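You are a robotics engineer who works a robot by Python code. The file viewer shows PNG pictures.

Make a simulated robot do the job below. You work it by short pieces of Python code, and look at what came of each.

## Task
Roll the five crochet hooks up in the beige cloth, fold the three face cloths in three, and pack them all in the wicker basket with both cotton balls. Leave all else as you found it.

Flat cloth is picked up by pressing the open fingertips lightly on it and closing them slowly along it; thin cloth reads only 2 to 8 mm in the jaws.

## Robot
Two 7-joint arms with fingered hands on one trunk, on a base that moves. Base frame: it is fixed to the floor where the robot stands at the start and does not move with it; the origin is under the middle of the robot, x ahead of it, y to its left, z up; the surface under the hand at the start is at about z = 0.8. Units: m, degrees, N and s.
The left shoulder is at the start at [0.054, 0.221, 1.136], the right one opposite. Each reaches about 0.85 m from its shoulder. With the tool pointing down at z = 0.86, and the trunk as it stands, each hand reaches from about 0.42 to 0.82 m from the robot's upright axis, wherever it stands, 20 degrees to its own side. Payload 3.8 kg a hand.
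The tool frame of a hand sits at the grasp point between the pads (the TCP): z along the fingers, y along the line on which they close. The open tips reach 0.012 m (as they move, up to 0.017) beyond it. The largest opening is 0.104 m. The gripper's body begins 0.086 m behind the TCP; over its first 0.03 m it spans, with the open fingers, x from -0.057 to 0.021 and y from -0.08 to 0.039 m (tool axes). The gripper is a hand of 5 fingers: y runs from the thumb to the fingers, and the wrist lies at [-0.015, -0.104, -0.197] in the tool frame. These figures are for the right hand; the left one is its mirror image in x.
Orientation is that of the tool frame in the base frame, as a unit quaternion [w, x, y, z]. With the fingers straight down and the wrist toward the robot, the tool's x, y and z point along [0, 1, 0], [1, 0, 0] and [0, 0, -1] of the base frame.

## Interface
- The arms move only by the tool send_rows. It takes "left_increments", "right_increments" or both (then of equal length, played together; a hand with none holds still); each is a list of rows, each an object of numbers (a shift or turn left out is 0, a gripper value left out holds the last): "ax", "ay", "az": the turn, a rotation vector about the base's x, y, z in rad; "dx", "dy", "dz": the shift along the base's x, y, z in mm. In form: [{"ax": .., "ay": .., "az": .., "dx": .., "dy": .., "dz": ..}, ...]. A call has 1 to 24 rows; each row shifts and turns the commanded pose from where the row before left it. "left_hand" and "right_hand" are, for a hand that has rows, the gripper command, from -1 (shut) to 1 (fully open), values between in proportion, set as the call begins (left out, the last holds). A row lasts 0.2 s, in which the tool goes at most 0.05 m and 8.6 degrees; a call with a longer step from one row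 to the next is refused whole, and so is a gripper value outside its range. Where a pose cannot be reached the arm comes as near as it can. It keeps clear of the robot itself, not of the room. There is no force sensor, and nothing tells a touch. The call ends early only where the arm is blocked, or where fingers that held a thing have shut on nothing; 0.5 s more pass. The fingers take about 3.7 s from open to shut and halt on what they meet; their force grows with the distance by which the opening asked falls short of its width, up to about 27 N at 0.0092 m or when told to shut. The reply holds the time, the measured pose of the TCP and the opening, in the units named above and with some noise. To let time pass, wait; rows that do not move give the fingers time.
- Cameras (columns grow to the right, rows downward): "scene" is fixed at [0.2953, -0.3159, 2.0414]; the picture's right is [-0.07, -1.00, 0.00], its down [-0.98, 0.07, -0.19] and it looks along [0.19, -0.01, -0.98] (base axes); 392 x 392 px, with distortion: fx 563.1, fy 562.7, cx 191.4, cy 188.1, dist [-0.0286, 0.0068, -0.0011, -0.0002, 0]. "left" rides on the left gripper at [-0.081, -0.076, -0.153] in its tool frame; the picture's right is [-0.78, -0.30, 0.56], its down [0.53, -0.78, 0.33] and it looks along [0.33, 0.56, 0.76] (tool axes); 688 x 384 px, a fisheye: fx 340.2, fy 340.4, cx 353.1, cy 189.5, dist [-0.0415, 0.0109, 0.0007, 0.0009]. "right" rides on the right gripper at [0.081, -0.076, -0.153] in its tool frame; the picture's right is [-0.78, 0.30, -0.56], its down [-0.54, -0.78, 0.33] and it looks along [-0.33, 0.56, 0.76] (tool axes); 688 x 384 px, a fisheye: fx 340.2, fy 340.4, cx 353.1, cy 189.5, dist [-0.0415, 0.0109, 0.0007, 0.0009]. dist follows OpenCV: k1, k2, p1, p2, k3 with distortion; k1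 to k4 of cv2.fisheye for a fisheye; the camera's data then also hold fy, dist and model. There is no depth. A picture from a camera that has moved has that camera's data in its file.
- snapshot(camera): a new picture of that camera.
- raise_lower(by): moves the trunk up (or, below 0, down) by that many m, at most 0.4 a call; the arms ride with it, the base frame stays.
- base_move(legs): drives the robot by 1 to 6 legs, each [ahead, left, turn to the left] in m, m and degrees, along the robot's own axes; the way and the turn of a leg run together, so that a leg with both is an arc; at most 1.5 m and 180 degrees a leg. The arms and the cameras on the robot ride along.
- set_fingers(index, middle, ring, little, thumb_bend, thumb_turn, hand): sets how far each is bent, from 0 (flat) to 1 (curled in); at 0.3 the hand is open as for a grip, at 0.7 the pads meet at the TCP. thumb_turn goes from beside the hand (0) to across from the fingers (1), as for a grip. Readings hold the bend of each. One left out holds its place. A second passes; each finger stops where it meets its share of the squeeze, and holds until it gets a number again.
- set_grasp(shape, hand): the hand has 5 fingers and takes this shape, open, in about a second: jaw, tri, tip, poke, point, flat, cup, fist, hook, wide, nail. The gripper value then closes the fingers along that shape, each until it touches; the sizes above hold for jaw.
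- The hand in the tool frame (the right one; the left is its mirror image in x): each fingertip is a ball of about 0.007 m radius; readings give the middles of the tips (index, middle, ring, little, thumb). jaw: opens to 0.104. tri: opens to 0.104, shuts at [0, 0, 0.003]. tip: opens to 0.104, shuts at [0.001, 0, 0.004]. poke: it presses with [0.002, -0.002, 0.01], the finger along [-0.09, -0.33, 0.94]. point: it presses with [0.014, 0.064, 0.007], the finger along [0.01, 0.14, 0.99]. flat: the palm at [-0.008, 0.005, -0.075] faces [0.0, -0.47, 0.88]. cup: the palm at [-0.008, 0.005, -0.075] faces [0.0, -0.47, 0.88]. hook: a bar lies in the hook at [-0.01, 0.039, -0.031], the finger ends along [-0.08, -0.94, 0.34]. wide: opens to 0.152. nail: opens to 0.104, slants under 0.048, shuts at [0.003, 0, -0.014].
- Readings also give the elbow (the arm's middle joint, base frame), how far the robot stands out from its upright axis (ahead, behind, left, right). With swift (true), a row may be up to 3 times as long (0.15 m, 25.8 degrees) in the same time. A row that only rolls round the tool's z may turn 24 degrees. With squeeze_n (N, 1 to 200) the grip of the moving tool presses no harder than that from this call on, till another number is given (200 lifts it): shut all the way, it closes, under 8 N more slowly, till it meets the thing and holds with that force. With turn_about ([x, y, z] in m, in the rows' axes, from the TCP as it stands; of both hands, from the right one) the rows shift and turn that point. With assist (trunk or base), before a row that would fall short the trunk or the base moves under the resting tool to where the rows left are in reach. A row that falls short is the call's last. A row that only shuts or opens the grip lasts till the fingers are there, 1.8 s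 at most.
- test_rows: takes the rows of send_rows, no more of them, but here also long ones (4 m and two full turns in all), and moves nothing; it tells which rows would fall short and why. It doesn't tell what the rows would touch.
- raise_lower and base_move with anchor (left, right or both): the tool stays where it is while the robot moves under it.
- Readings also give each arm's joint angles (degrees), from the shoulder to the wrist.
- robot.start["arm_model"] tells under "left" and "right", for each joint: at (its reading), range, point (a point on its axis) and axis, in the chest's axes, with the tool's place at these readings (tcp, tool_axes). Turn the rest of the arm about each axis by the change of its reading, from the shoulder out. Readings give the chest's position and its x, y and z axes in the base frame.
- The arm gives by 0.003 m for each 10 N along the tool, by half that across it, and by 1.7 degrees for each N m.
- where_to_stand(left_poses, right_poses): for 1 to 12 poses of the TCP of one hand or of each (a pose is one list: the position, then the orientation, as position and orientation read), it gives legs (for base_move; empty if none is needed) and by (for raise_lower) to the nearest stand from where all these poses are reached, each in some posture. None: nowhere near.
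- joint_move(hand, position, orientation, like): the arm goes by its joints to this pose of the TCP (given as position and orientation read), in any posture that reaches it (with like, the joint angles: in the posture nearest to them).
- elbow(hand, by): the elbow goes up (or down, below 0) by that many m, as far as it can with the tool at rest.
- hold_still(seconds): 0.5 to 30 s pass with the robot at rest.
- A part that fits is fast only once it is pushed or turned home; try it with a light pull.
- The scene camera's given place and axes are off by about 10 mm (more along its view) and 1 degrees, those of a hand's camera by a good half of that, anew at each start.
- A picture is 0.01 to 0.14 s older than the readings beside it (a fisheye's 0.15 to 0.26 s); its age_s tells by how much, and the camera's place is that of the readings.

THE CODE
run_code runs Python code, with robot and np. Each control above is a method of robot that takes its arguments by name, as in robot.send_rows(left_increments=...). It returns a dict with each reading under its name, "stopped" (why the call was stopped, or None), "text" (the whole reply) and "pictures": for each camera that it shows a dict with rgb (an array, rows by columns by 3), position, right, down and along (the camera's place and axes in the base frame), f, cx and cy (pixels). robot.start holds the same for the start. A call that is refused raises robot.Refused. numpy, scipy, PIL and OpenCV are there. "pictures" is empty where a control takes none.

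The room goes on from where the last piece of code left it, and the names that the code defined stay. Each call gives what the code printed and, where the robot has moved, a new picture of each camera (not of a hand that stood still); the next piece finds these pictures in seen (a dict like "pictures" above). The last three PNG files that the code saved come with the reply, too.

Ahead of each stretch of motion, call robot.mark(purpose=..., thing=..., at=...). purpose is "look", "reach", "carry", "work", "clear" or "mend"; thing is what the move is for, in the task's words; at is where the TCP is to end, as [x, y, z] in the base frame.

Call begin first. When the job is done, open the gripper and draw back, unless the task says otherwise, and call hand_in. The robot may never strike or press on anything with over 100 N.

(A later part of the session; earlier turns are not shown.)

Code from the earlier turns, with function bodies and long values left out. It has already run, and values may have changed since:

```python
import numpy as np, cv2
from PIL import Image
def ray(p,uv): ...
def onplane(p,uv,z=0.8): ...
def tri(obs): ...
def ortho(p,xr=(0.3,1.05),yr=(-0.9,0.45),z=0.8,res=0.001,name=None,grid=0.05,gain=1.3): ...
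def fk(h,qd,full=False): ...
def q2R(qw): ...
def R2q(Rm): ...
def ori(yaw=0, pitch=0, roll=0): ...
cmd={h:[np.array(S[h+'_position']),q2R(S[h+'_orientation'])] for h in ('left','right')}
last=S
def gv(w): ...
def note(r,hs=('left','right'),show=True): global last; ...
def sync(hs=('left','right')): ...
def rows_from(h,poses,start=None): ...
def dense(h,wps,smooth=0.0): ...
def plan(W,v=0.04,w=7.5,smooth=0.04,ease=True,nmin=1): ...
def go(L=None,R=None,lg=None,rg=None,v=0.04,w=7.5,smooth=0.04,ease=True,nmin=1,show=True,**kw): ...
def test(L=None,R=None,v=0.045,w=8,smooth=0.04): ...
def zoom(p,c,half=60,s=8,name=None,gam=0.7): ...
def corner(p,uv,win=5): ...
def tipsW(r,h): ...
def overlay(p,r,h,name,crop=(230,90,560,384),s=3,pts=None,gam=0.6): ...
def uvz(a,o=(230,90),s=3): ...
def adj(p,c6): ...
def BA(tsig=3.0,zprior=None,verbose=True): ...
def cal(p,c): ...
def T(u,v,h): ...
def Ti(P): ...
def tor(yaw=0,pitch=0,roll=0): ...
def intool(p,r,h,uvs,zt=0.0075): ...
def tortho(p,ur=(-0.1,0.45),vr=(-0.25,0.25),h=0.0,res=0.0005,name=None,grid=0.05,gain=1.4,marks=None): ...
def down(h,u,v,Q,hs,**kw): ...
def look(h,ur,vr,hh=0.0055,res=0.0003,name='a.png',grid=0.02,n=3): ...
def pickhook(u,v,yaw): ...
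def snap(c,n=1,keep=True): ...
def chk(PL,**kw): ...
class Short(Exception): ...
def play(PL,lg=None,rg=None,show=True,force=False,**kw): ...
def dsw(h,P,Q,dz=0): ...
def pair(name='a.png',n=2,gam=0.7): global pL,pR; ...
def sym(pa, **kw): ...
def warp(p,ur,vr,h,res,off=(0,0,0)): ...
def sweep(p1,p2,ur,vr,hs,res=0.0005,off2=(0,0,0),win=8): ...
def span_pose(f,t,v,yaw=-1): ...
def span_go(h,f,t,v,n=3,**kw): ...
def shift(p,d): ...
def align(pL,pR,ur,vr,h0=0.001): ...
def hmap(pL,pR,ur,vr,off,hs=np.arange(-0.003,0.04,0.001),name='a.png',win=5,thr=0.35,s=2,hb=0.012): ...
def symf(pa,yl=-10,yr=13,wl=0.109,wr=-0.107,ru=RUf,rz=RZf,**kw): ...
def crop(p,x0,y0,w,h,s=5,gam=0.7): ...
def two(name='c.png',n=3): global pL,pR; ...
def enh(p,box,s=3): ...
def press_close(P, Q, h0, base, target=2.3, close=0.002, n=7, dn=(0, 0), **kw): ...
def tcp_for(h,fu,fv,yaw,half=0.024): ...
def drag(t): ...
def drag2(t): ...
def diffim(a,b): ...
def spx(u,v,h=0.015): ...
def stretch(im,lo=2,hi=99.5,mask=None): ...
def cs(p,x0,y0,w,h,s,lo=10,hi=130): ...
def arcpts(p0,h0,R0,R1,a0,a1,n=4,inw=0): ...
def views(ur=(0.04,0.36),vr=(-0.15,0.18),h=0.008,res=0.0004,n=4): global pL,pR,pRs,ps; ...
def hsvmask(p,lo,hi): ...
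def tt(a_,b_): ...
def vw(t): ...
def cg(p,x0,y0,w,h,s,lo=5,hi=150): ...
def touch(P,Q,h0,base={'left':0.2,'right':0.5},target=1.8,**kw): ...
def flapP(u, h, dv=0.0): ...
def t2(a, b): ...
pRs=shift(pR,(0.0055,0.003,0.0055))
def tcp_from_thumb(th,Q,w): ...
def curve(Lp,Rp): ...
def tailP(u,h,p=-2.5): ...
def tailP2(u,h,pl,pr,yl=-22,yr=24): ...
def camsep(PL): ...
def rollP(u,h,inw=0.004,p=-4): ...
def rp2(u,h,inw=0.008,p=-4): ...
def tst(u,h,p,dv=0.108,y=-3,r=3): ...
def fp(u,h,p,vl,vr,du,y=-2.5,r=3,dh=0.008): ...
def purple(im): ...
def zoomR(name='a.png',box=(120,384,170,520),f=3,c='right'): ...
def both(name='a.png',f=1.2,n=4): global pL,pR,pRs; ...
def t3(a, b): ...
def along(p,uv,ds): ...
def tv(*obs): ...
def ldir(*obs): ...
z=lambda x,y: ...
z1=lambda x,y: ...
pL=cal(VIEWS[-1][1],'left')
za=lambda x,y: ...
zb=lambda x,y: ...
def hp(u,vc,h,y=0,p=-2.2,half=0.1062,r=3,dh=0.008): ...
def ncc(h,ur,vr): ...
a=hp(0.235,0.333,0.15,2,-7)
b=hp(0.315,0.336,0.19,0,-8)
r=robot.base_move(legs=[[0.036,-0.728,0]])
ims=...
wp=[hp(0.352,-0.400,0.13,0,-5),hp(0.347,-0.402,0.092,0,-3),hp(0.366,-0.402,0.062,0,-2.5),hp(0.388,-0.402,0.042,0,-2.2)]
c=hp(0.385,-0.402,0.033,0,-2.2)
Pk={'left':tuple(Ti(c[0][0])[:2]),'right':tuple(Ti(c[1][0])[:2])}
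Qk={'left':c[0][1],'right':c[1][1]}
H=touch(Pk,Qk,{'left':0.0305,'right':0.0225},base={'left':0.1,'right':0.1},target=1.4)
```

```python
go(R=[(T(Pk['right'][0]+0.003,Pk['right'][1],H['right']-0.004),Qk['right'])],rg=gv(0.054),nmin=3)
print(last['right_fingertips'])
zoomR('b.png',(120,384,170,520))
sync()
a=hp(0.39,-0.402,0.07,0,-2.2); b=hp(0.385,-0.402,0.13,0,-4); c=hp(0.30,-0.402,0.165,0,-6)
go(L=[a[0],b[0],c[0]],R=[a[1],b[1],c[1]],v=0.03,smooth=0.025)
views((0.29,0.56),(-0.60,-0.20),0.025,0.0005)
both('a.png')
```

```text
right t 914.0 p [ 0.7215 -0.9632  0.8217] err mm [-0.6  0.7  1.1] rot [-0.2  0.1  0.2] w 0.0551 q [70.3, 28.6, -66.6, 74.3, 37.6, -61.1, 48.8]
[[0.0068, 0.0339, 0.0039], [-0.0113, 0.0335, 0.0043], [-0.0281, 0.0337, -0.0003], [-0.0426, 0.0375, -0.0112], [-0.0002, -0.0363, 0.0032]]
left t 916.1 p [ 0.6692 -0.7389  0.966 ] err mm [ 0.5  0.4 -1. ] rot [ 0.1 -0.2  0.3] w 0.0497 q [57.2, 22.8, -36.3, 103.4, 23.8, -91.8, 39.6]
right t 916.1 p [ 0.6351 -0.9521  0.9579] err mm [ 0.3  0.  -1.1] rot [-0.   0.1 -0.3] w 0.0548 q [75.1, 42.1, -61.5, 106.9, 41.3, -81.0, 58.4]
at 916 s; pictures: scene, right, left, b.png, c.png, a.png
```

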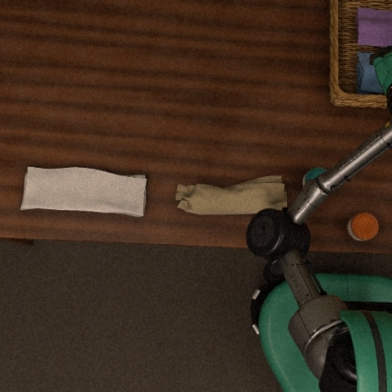

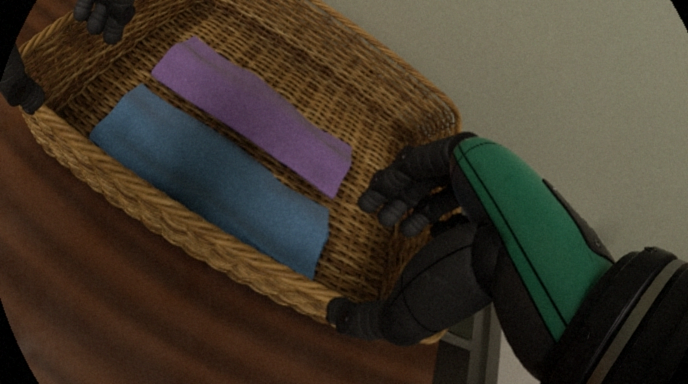

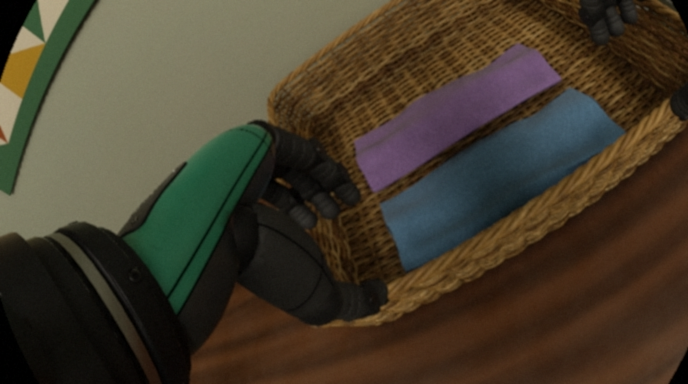

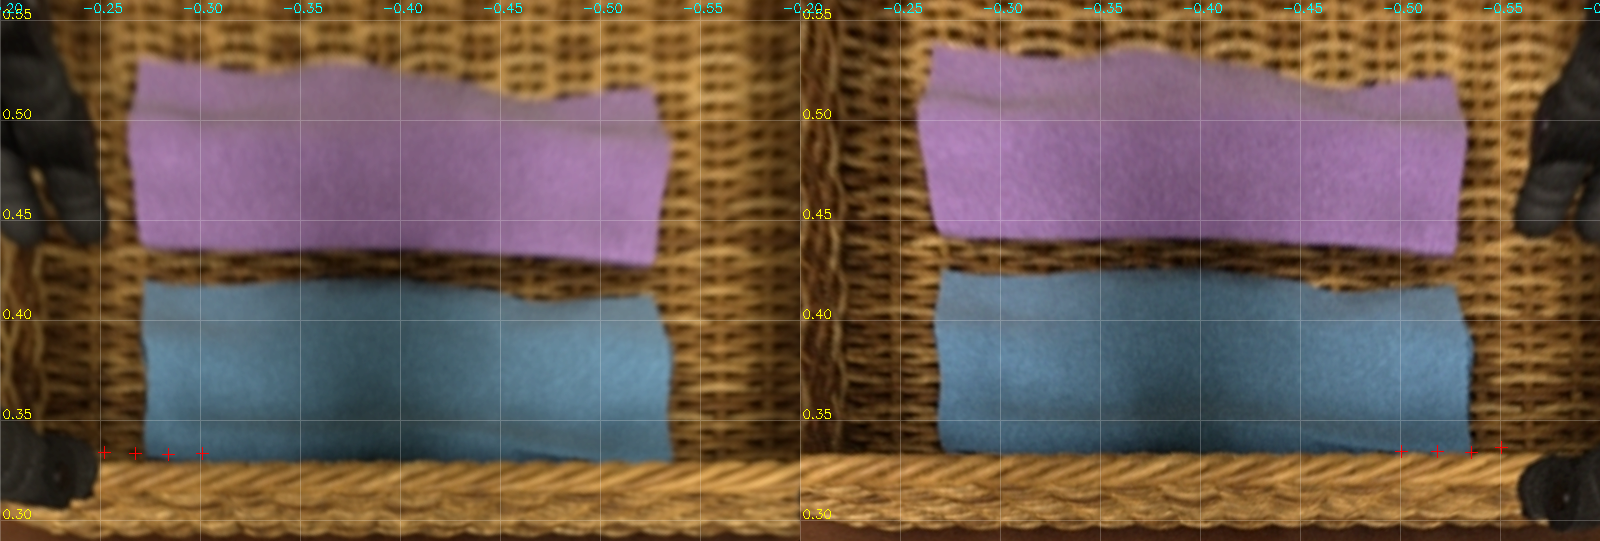

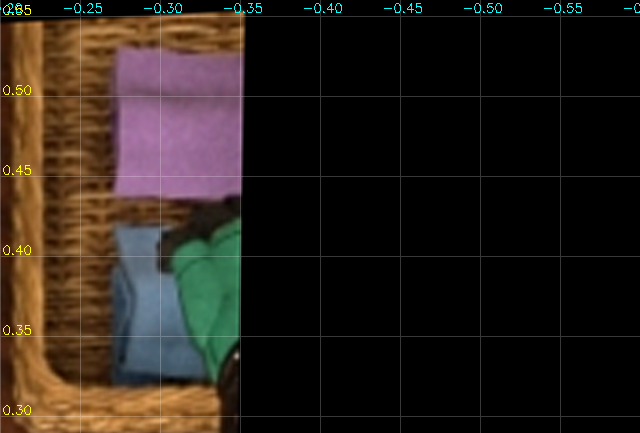

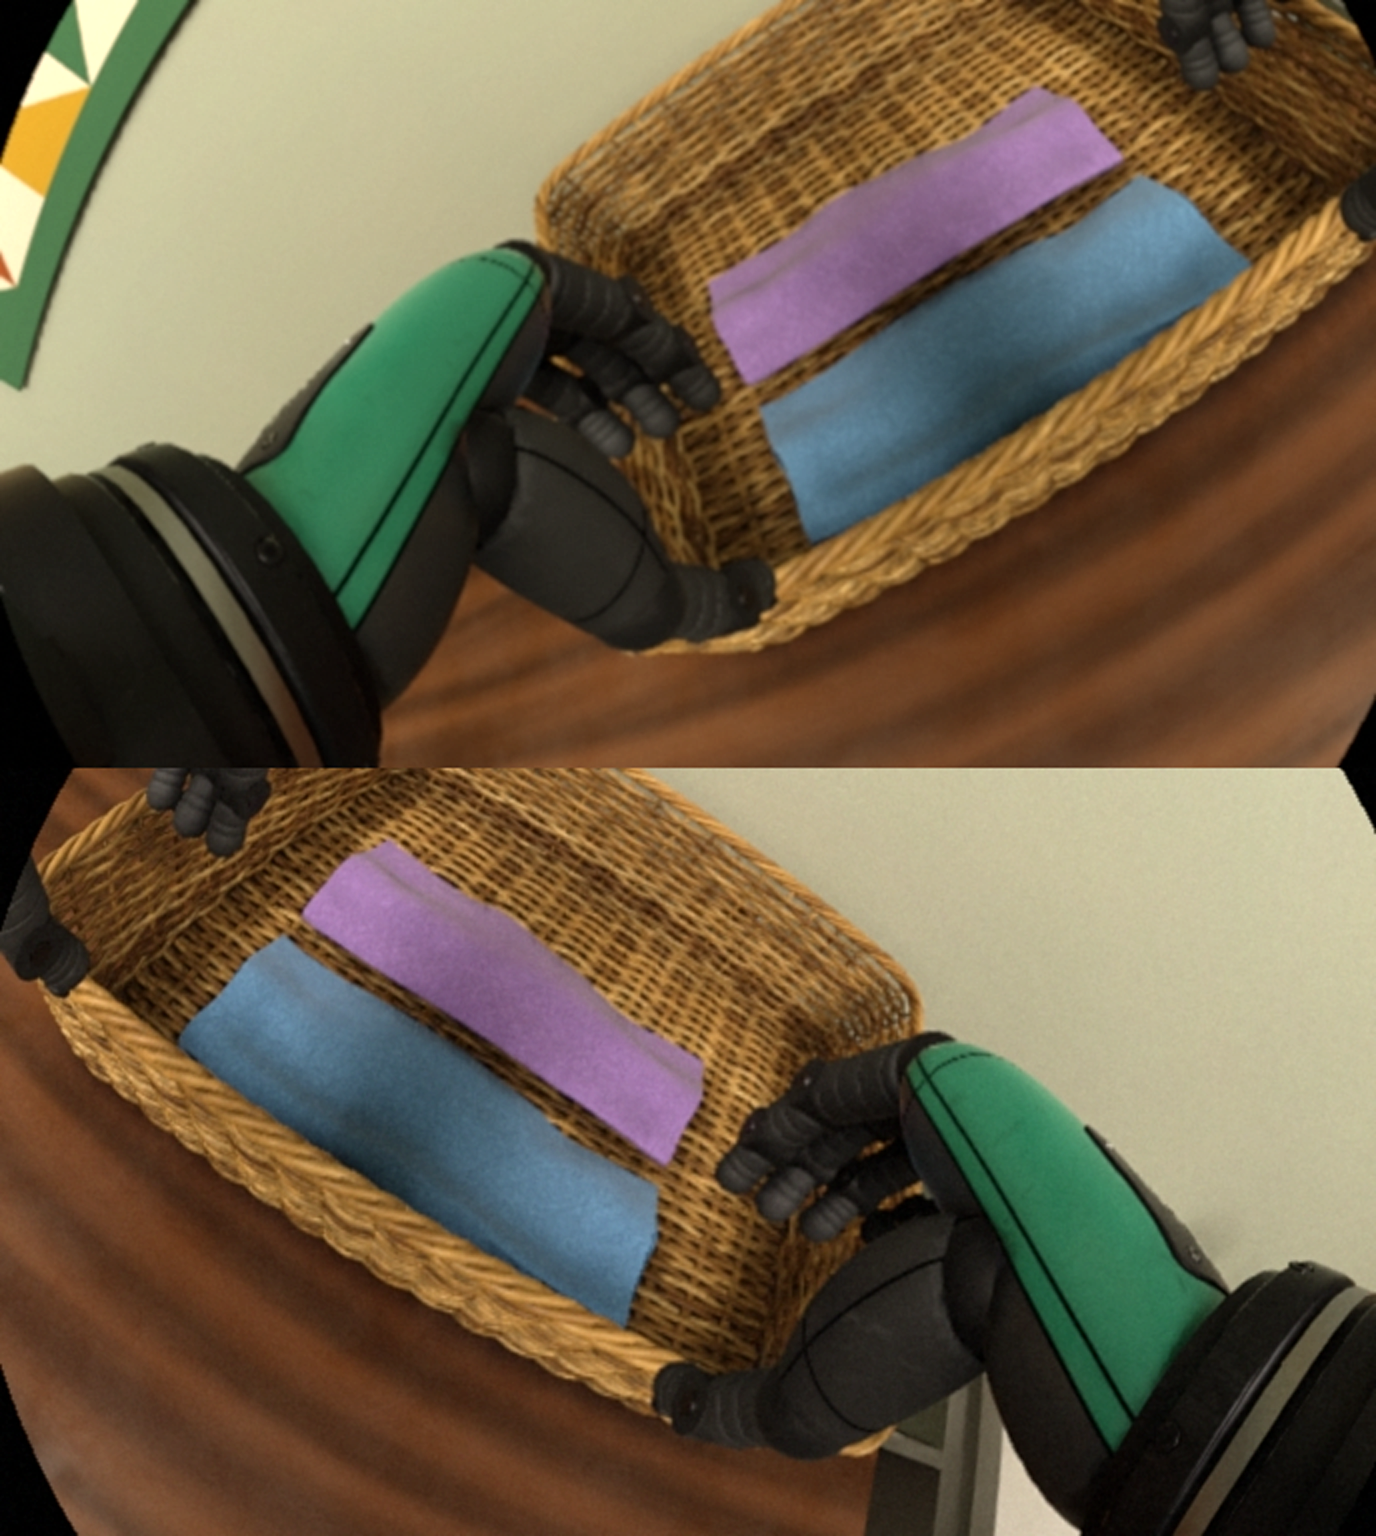

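```python
import inspect
print({k:(np.round(Ti(v[0]),4) if isinstance(v,(list,tuple)) else v) for k,v in cmd.items()})
print(last['text'][:2500])
s=robot.snapshot(camera='scene')
from PIL import Image
im=Image.fromarray(s['pictures']['scene']['rgb']).resize((1176,1176),Image.LANCZOS); im.save('a.png')
```

```text
{'left': array([ 0.3   , -0.2958,  0.165 ]), 'right': array([ 0.295 , -0.5112,  0.157 ])}
time_s: 916.1
left_position: [0.6692, -0.7389, 0.966]
left_orientation: [0.057, 0.751, 0.658, 0.017]
left_gripper_width: 0.0497
left_shape: jaw
left_bend: [0.5, 0.51, 0.51, 0.51, 0.51, 1.0]
left_fingertips: [[-0.0061, 0.0324, 0.0037], [0.011, 0.0322, 0.0037], [0.0274, 0.0329, 0.0001], [0.0421, 0.0347, -0.0124], [0.0001, -0.0334, 0.0034]]
left_joint angles: [57.2, 22.8, -36.3, 103.4, 23.8, -91.8, 39.6]
left_elbow: [0.374, -0.481, 0.974]
right_position: [0.6351, -0.9521, 0.9579]
right_orientation: [0.022, 0.753, 0.656, 0.053]
right_gripper_width: 0.0548
right_shape: jaw
right_bend: [0.49, 0.49, 0.49, 0.49, 0.49, 1.0]
right_fingertips: [[0.0068, 0.0339, 0.0039], [-0.0113, 0.0335, 0.0043], [-0.0281, 0.0337, -0.0003], [-0.0426, 0.0375, -0.0112], [-0.0002, -0.0363, 0.0032]]
right_joint angles: [75.1, 42.1, -61.5, 106.9, 41.3, -81.0, 58.4]
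right_elbow: [0.291, -1.1911, 1.058]
left joints allow a turn about the tool's z of: [140.0, -130.0]
right joints allow a turn about the tool's z of: [140.0, -160.0]
trunk travel left (down, up): [-0.216, 0.24]
robot x, y, heading: [0.0641, -0.7627, -6.8]
stands out: [0.66, 0.37, 0.39, 0.47]
chest position: [0.0782, -0.7669, 1.1442]
chest axes: [[0.9822, -0.112, -0.1508], [0.1133, 0.9936, 0.0], [0.1498, -0.0171, 0.9886]]
at 916 s; pictures: a.png
```

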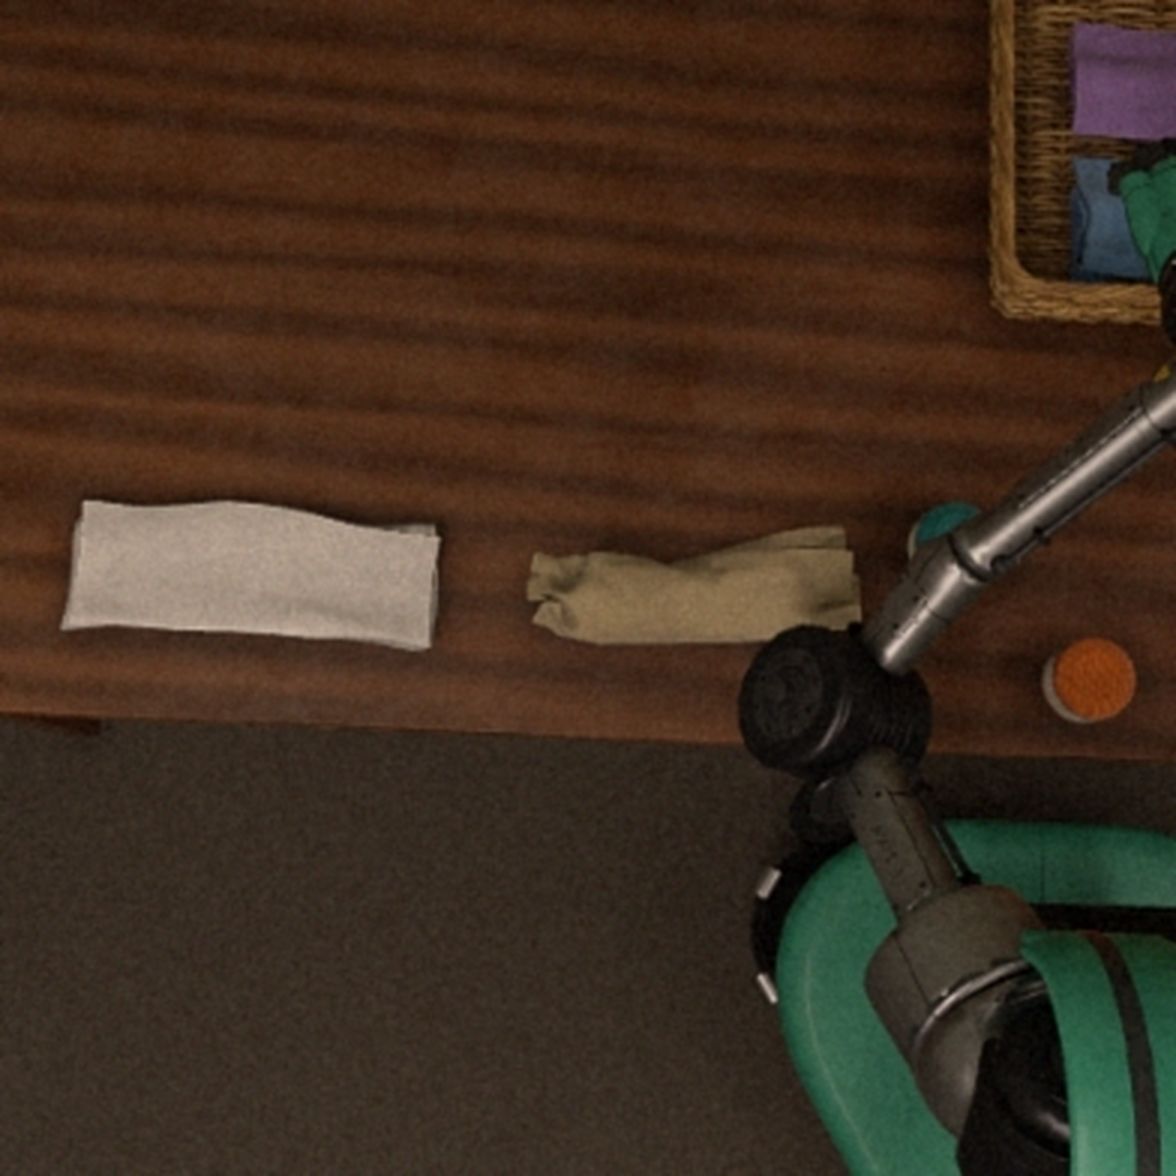

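```python
p=cal(s['pictures']['scene'],'scene') if len(inspect.signature(cal).parameters)>1 else cal(s['pictures']['scene'])
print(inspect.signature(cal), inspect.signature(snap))
```

```text
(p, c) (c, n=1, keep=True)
at 916 s; pictures: none, as the robot has not moved
```

```python
p=snap('scene',n=6)
print(type(p), p.keys() if isinstance(p,dict) else None)
_=tortho(p,ur=(-0.05,0.2),vr=(0.15,0.52),h=0.008,res=0.0004,name='a.png',grid=0.02)
_=tortho(p,ur=(-0.05,0.2),vr=(-0.35,0.15),h=0.008,res=0.0005,name='b.png',grid=0.02)
```

```text
<class 'dict'> dict_keys(['position', 'right', 'down', 'along', 'f', 'cx', 'cy', 'fy', 'dist', 'model', 'age_s', 'rgb'])
at 916 s; pictures: a.png, b.png
```

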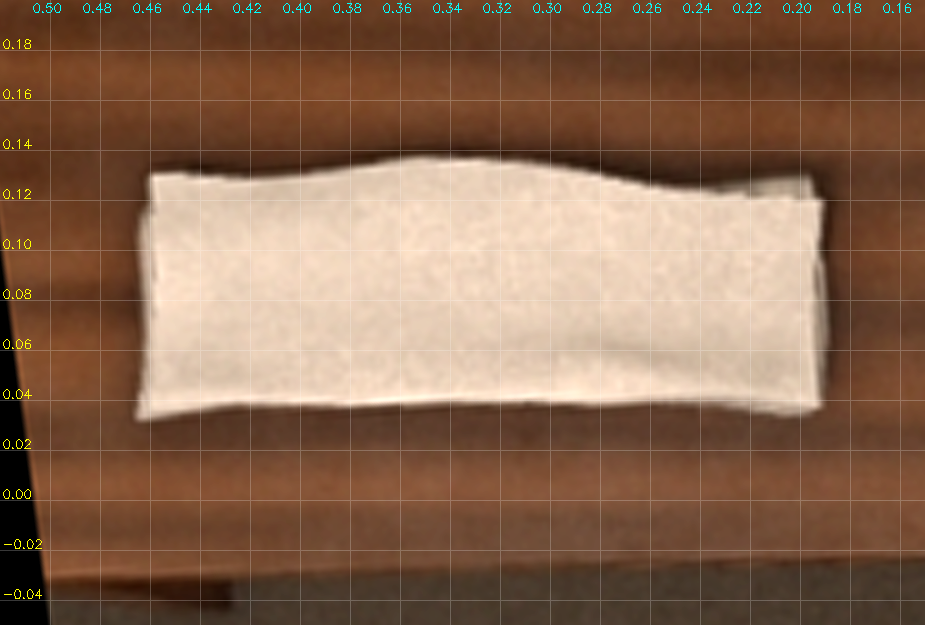

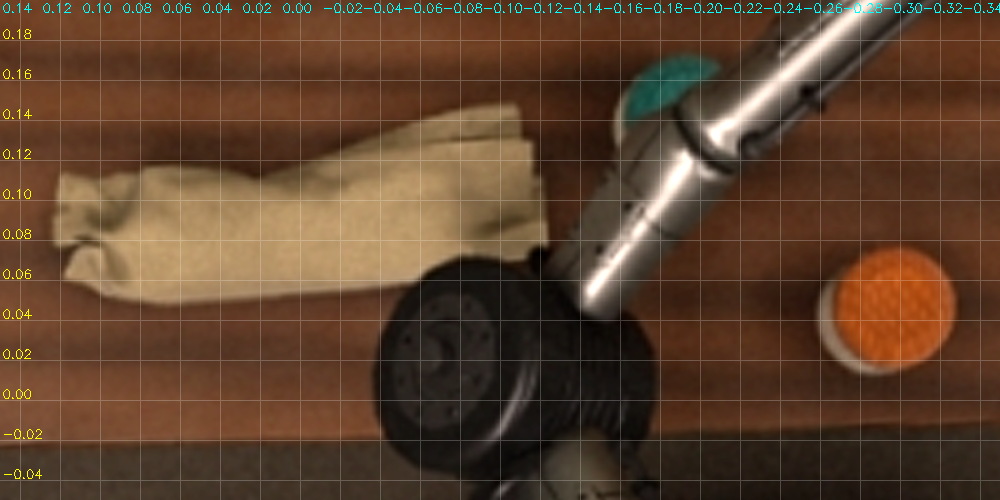

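```python
pc=cal(p,'scene')
_=tortho(pc,ur=(-0.05,0.2),vr=(0.15,0.52),h=0.008,res=0.0004,name='a.png',grid=0.02)
_=tortho(pc,ur=(-0.05,0.2),vr=(-0.35,0.15),h=0.008,res=0.0005,name='b.png',grid=0.02)
```

```text
at 916 s; pictures: a.png, b.png
```

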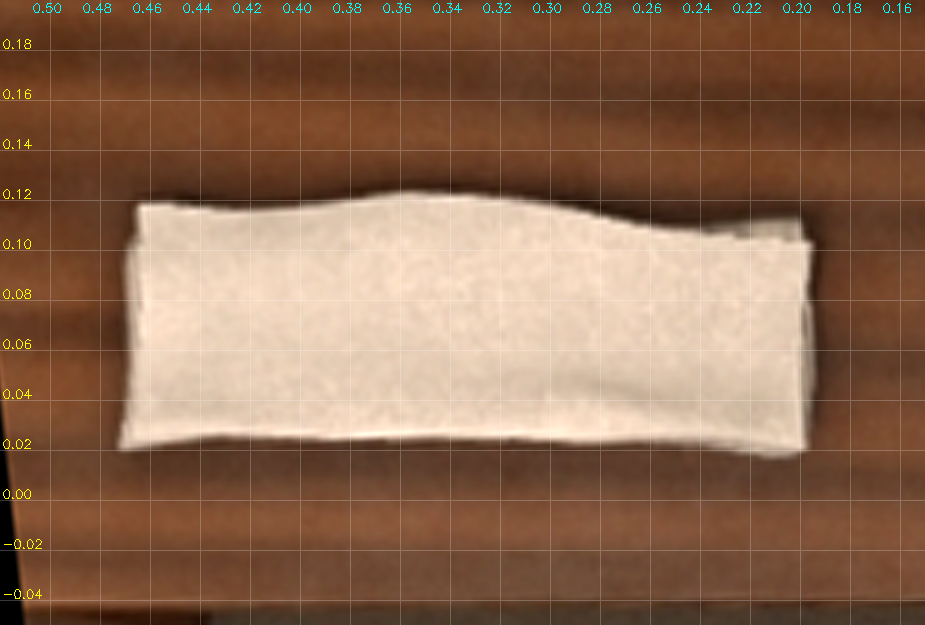

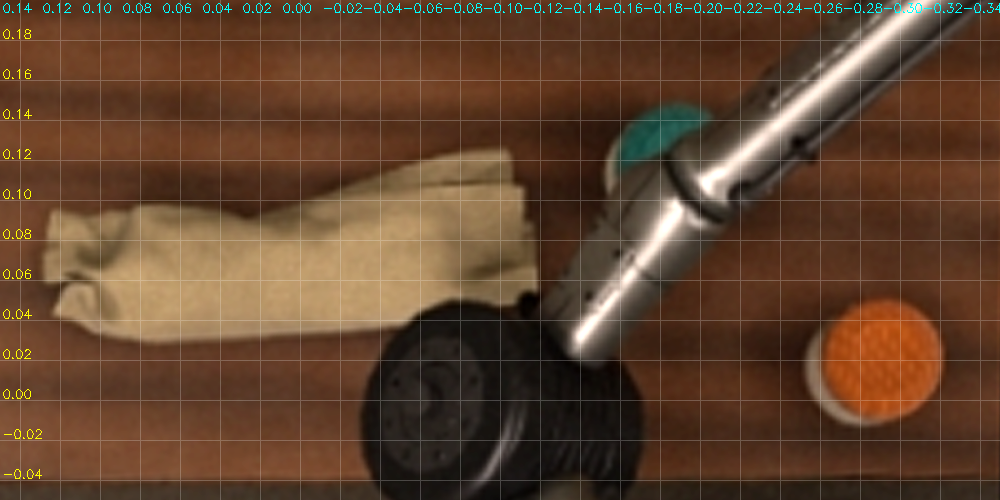

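```python
Lw,Rw=hp(0.068,0.332,0.05,y=-2)
robot.mark(purpose='reach',thing='folded white face cloth',at=[float(x) for x in Lw[0]])
r=robot.base_move(legs=[[-0.07,0.732,0]])
note(r,show=False); sync()
print(r['stopped'], r['robot x, y, heading'], Ti(np.array([r['robot x, y, heading'][0],r['robot x, y, heading'][1],0.8])))
print({k:np.round(Ti(v[0]),4) for k,v in cmd.items()})
try:
    go(L=[Lw],R=[Rw],lg=gv(0.046),rg=gv(0.046),v=0.04)
except Exception as e: print('ERR',e)
print(last['left_elbow'],last['right_elbow'],last['left_joint angles'],last['right_joint angles'])
views(ur=(-0.02,0.18),vr=(0.16,0.50),h=0.008)
```

```text
None [0.0767, -0.0373, -6.6] [-0.38068639  0.32058392 -0.002     ]
{'left': array([0.2162, 0.4292, 0.1641]), 'right': array([0.2111, 0.2137, 0.1565])}
left t 922.6 p [0.5409 0.0177 0.8524] err mm [ 0.1 -0.9  0.4] rot [-0.2 -0.1  0.2] w 0.0462 q [29.3, 37.1, -37.3, 130.3, 18.1, -88.4, 49.0]
right t 922.6 p [ 0.4995 -0.1939  0.8436] err mm [-0.1 -0.8 -0.4] rot [ 0.2 -0.2 -0.1] w 0.0448 q [57.8, 52.8, -70.2, 132.9, 25.3, -84.3, 78.9]
[0.281, 0.326, 0.9191] [0.2371, -0.4939, 1.0161] [29.3, 37.1, -37.3, 130.3, 18.1, -88.4, 49.0] [57.8, 52.8, -70.2, 132.9, 25.3, -84.3, 78.9]
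at 923 s; pictures: scene, right, left, a.png, b.png, c.png
```

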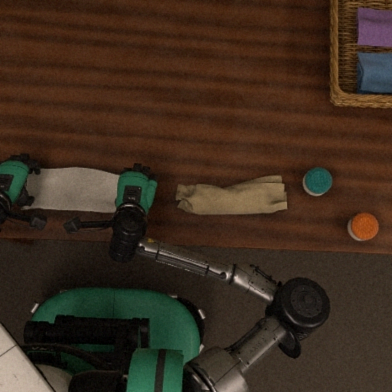

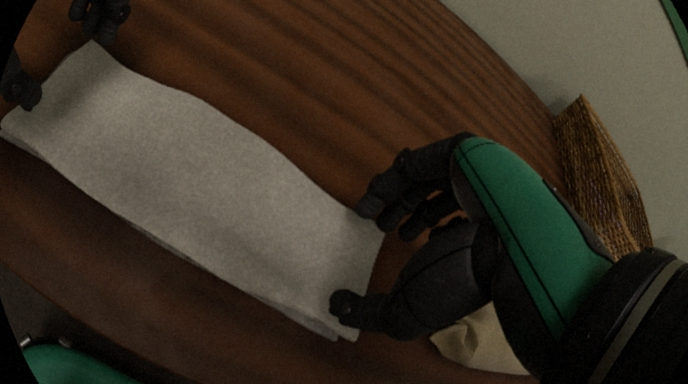

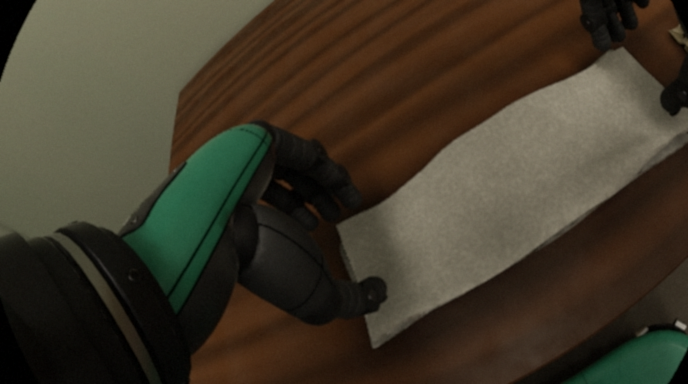

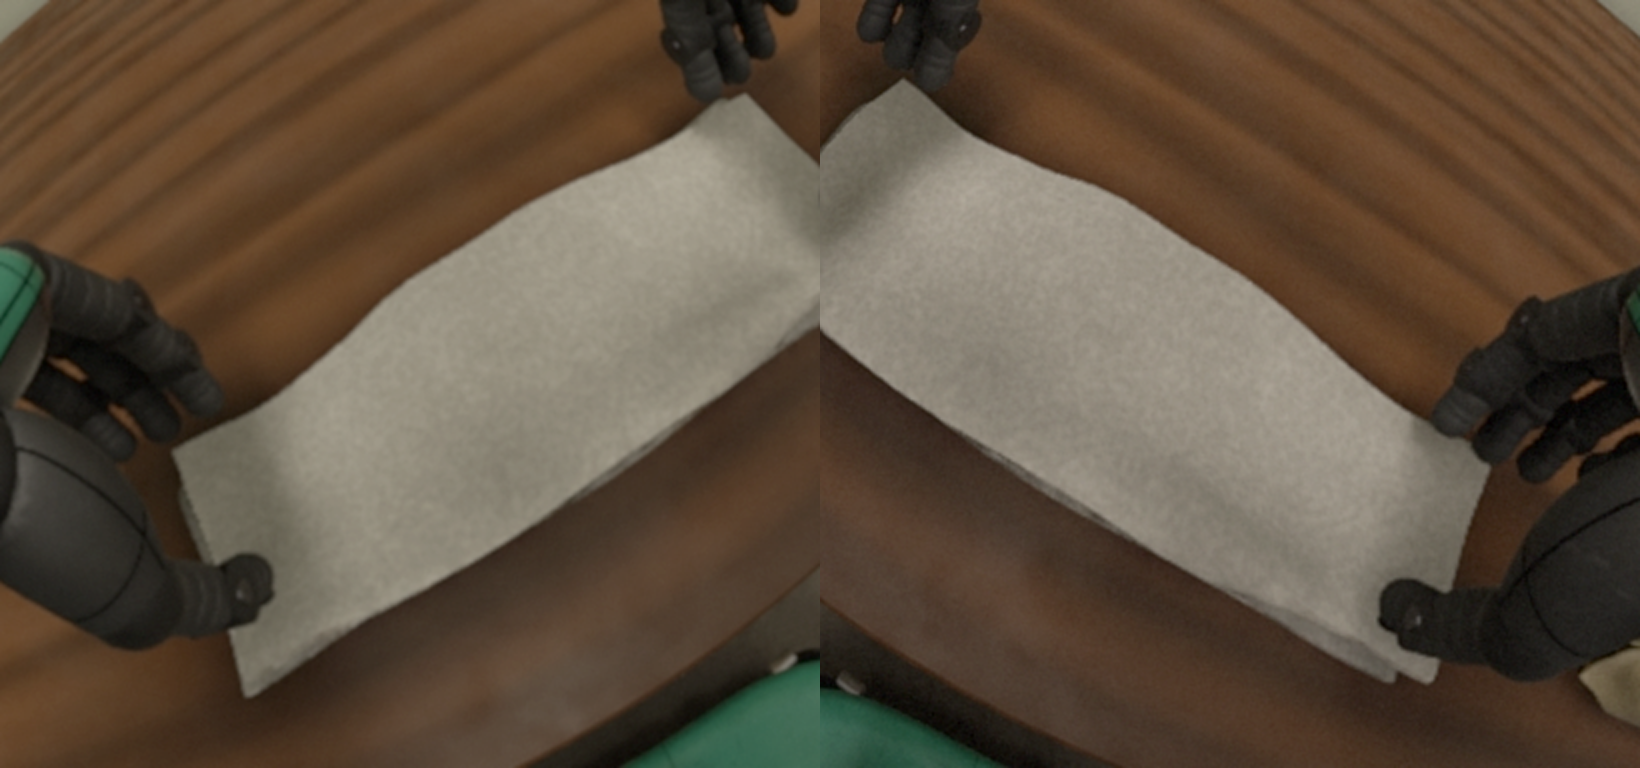

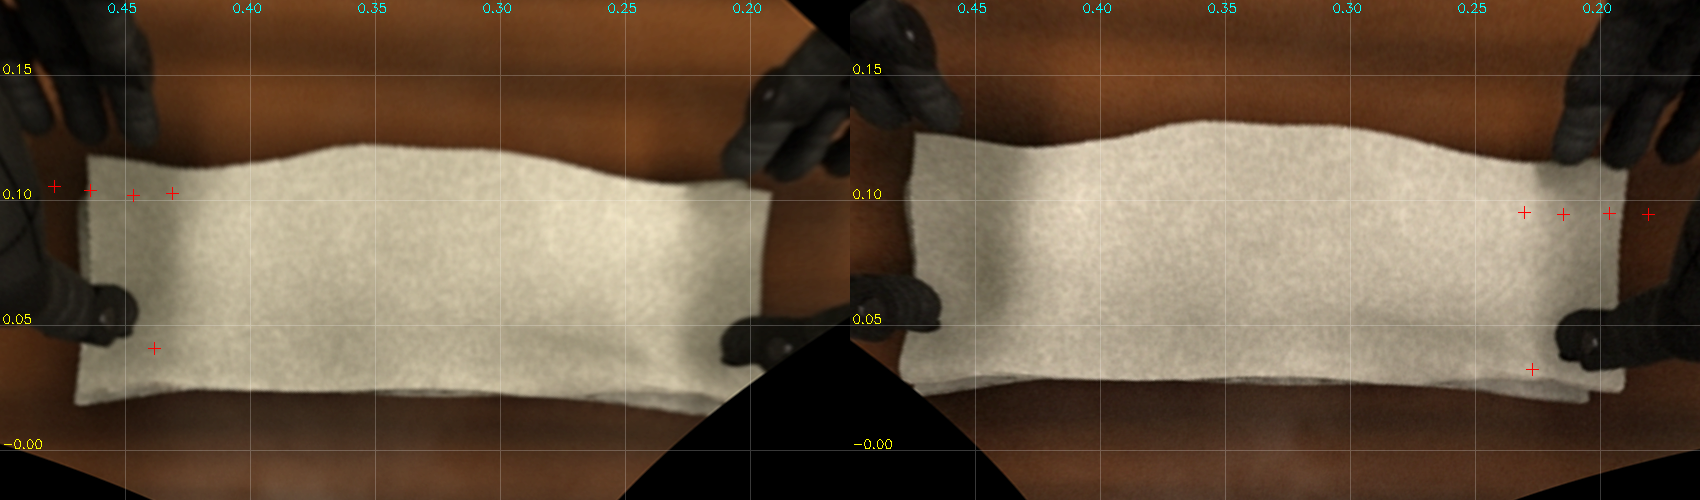

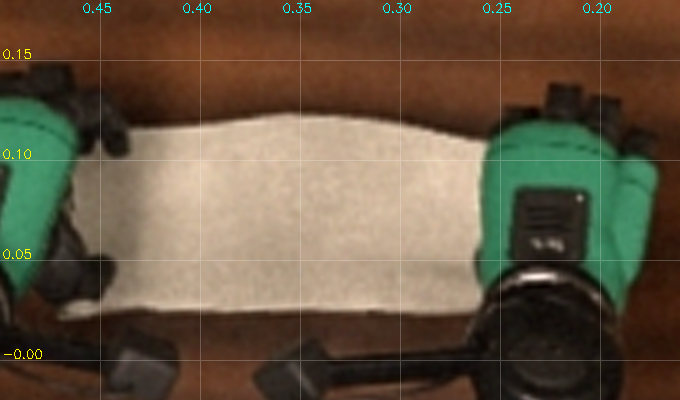

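```python
import dis,io
for nm in ['P','Q','H','h0','base']:
    print(nm, globals().get(nm))
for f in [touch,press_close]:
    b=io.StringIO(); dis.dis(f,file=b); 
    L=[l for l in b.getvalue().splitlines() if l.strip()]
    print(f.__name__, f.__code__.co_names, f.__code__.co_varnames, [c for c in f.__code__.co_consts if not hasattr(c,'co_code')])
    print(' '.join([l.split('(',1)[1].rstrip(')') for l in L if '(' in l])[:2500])
```

```text
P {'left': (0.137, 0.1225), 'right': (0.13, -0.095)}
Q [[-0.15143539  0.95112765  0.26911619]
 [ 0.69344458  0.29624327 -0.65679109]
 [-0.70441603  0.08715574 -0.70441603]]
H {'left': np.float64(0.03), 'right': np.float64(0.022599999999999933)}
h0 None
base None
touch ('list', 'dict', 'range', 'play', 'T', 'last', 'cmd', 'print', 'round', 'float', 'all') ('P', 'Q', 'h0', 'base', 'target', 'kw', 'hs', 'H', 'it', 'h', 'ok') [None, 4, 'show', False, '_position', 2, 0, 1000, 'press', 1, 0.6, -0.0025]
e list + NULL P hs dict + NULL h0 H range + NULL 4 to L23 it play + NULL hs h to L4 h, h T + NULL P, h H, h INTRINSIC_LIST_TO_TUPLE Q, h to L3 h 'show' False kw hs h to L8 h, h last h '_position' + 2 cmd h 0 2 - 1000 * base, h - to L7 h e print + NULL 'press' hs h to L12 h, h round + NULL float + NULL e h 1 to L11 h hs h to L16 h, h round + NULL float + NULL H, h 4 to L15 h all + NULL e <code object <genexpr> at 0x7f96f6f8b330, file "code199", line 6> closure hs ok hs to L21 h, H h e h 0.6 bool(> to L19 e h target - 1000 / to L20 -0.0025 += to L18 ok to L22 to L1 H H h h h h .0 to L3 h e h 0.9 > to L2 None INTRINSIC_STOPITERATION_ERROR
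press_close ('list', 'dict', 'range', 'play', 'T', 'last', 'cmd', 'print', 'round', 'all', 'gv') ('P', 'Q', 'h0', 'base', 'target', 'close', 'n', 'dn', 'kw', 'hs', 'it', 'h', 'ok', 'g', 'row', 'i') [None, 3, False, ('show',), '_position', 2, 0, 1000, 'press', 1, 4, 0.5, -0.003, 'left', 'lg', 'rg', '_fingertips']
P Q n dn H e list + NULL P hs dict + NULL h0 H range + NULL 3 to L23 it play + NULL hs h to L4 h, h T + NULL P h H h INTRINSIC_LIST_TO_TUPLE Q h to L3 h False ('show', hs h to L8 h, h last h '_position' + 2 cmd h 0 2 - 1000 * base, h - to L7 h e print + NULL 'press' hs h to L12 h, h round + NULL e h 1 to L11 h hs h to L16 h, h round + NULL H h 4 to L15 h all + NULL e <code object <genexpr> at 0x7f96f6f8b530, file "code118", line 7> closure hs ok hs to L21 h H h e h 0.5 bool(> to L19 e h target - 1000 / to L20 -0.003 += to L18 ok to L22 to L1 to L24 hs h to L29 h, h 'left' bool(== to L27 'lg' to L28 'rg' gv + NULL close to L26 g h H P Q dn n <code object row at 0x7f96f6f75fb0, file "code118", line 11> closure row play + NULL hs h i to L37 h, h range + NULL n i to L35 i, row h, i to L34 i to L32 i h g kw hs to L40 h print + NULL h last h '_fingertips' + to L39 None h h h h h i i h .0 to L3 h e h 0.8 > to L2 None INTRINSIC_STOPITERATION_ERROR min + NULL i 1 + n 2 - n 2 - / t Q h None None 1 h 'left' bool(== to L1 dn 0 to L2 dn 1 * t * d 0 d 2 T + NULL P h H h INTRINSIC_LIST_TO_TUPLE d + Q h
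at 923 s; pictures: none, as the robot has not moved
```

```python
l=Ti(Lw[0]); rr=Ti(Rw[0]); print(l,rr)
P={'left':(l[0]-0.002,l[1]),'right':(rr[0]+0.004,rr[1])}
Q={'left':Lw[1],'right':Rw[1]}
robot.mark(purpose='reach',thing='folded white face cloth',at=[float(x) for x in T(*P['left'],0.014)])
go(L=[(T(*P['left'],0.027),Q['left'])],R=[(T(*P['right'],0.018),Q['right'])],show=False)
b0={h:(last[h+'_position'][2]-cmd[h][0][2])*1000 for h in ('left','right')}; print(b0)
H=press_close(P,Q,{'left':0.018,'right':0.009},{'left':0.2,'right':0.1},target=2.3,close=0.003,n=9)
print(H)
views(ur=(-0.02,0.18),vr=(0.16,0.50),h=0.008)
```

```text
[0.07170633 0.43813531 0.05      ] [0.05929367 0.22286469 0.042     ]
{'left': np.float64(-0.200000000000089), 'right': np.float64(-0.10000000000010001)}
press {'left': np.float64(1.9), 'right': np.float64(3.4)} {'left': 0.018, 'right': 0.009}
left t 926.1 p [0.5386 0.0169 0.8219] err mm [-0.2 -1.9  2.3] rot [-0.4 -0.1  0.1] w 0.0049 q [26.1, 37.7, -38.9, 128.3, 15.0, -83.5, 49.7]
right t 926.1 p [ 0.5042 -0.1934  0.8152] err mm [0.6 0.2 3.1] rot [ 0.2 -0.4  0.1] w 0.0046 q [55.1, 51.8, -71.9, 129.7, 21.2, -80.8, 79.2]
left [[-0.0029, 0.0071, 0.0051], [0.0119, 0.0095, 0.0031], [0.0278, 0.0035, -0.0002], [0.0434, 0.0048, -0.012], [-0.0016, -0.0132, 0.0023]]
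right [[0.0057, 0.0068, 0.0043], [-0.0103, 0.0073, 0.0038], [-0.0274, 0.0028, 0.0009], [-0.0439, 0.004, -0.0112], [0.0005, -0.0129, 0.0013]]
None
at 926 s; pictures: scene, right, left, a.png, b.png, c.png
```

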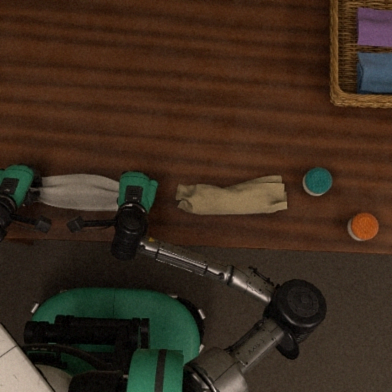

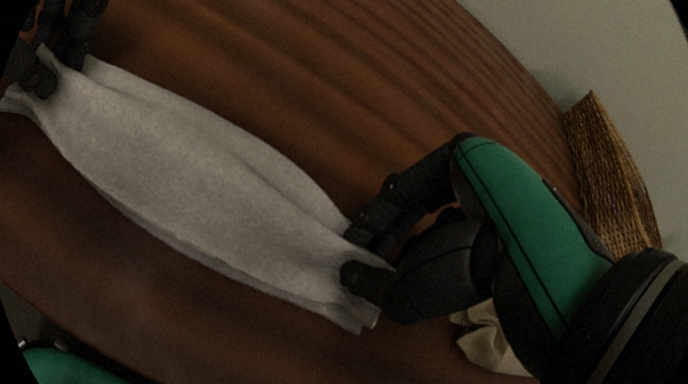

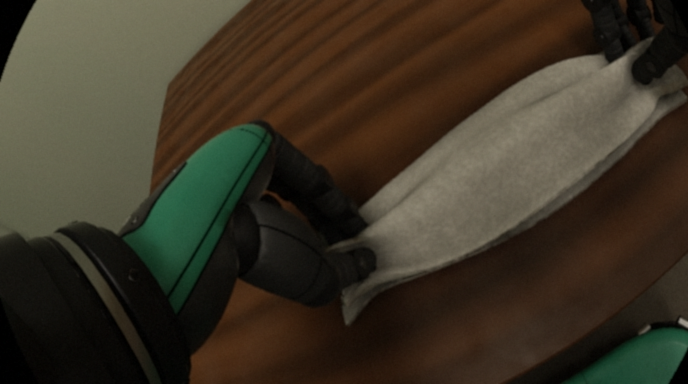

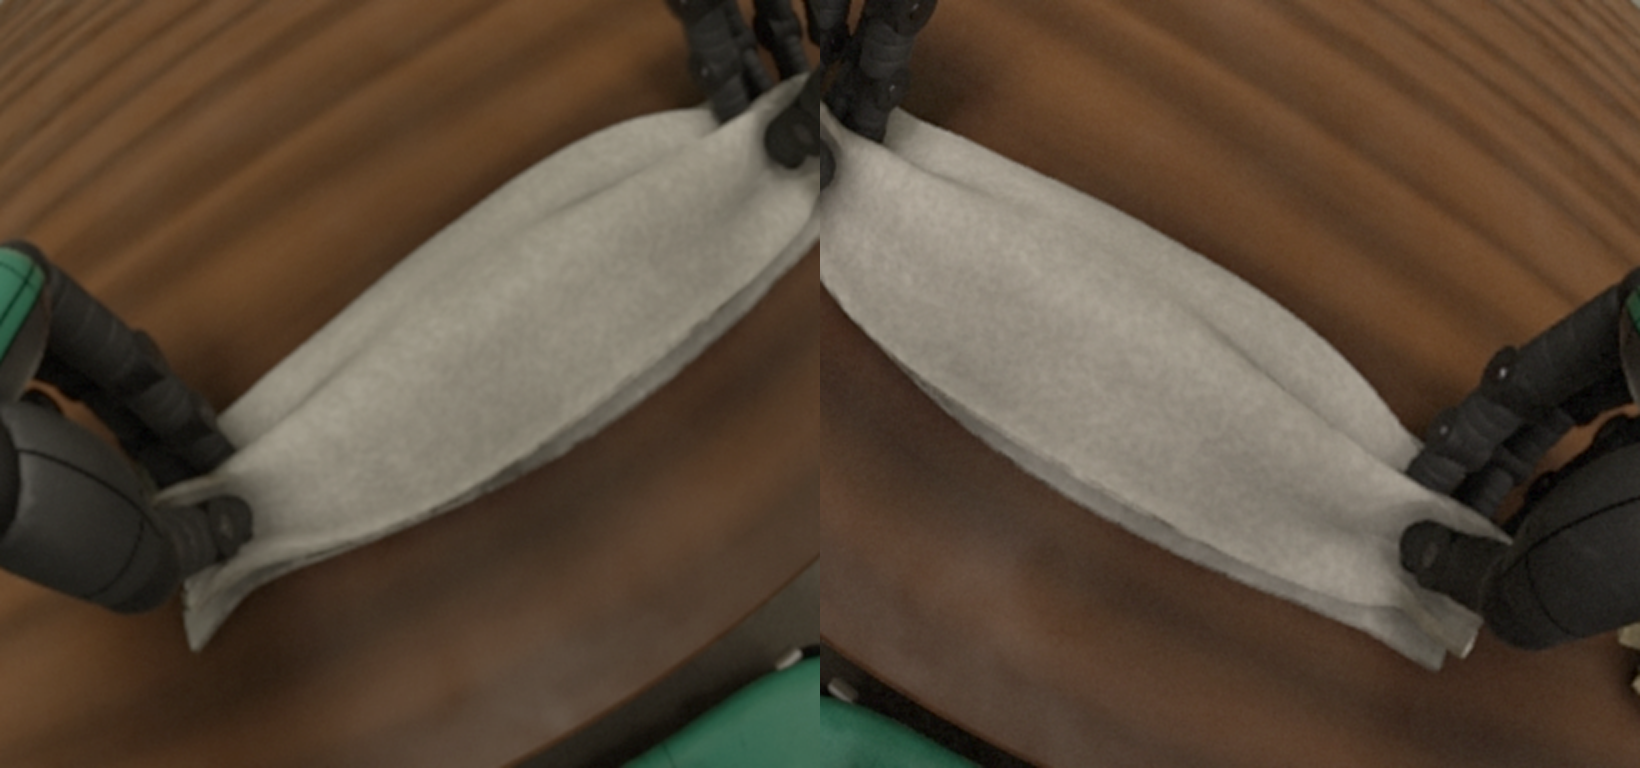

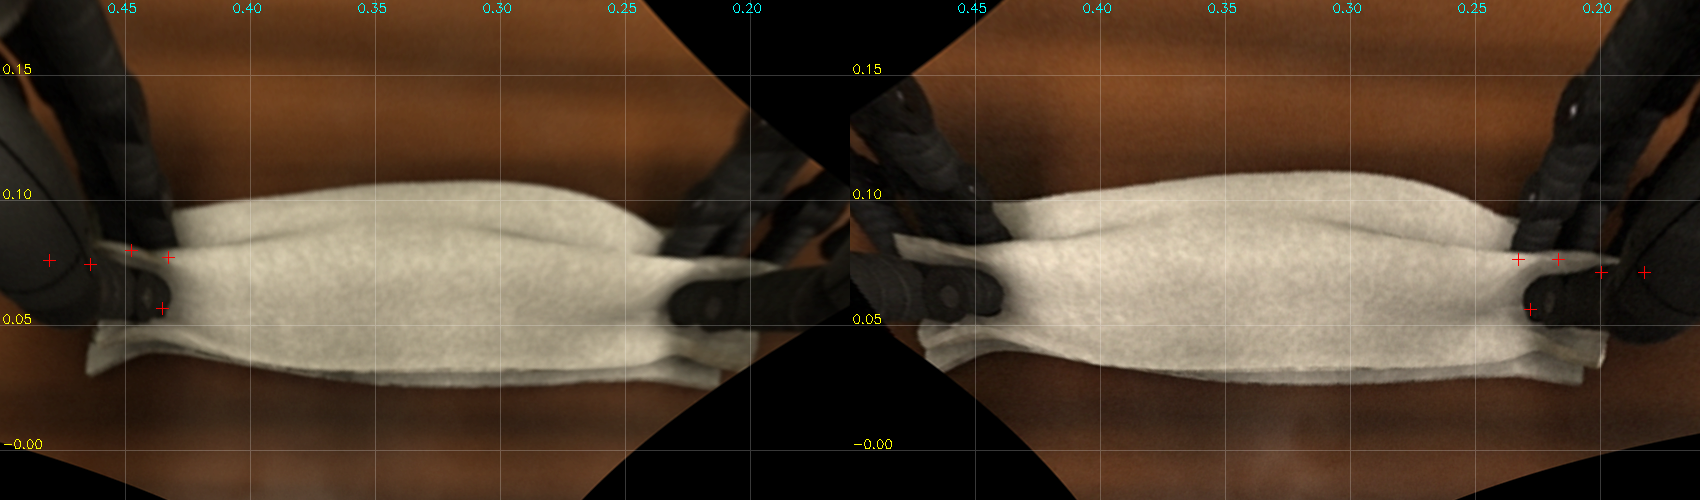

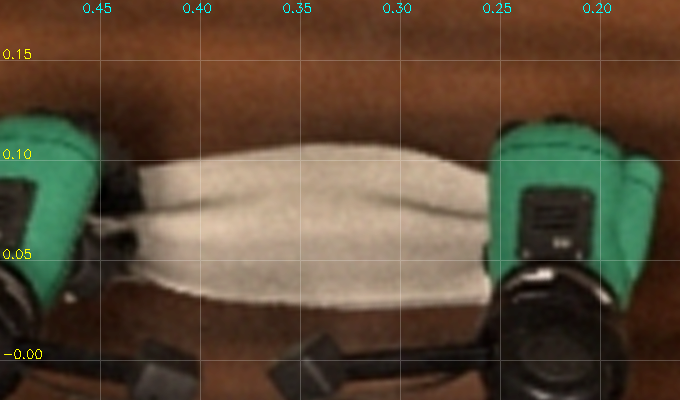

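```python
robot.mark(purpose='carry',thing='folded white face cloth',at=[float(x) for x in hp(0.48,-0.402,0.045)[0][0]])
go(L=[(T(P['left'][0],P['left'][1]-0.001,0.062),Q['left'])],R=[(T(P['right'][0],P['right'][1]+0.001,0.054),Q['right'])],v=0.015)
views(ur=(-0.02,0.18),vr=(0.16,0.50),h=0.04)
```

```text
left t 927.5 p [0.5385 0.0172 0.8643] err mm [-0.1 -0.7  0.3] rot [-0.3  0.1  0.2] w 0.0016 q [30.9, 37.0, -37.1, 131.4, 19.5, -90.6, 49.3]
right t 927.5 p [ 0.5038 -0.1932  0.8553] err mm [ 0.1 -0.6 -0.7] rot [ 0.1 -0.2 -0.1] w 0.0 q [58.2, 52.0, -68.1, 132.9, 27.1, -85.8, 77.5]
at 928 s; pictures: scene, right, left, a.png, b.png, c.png
```

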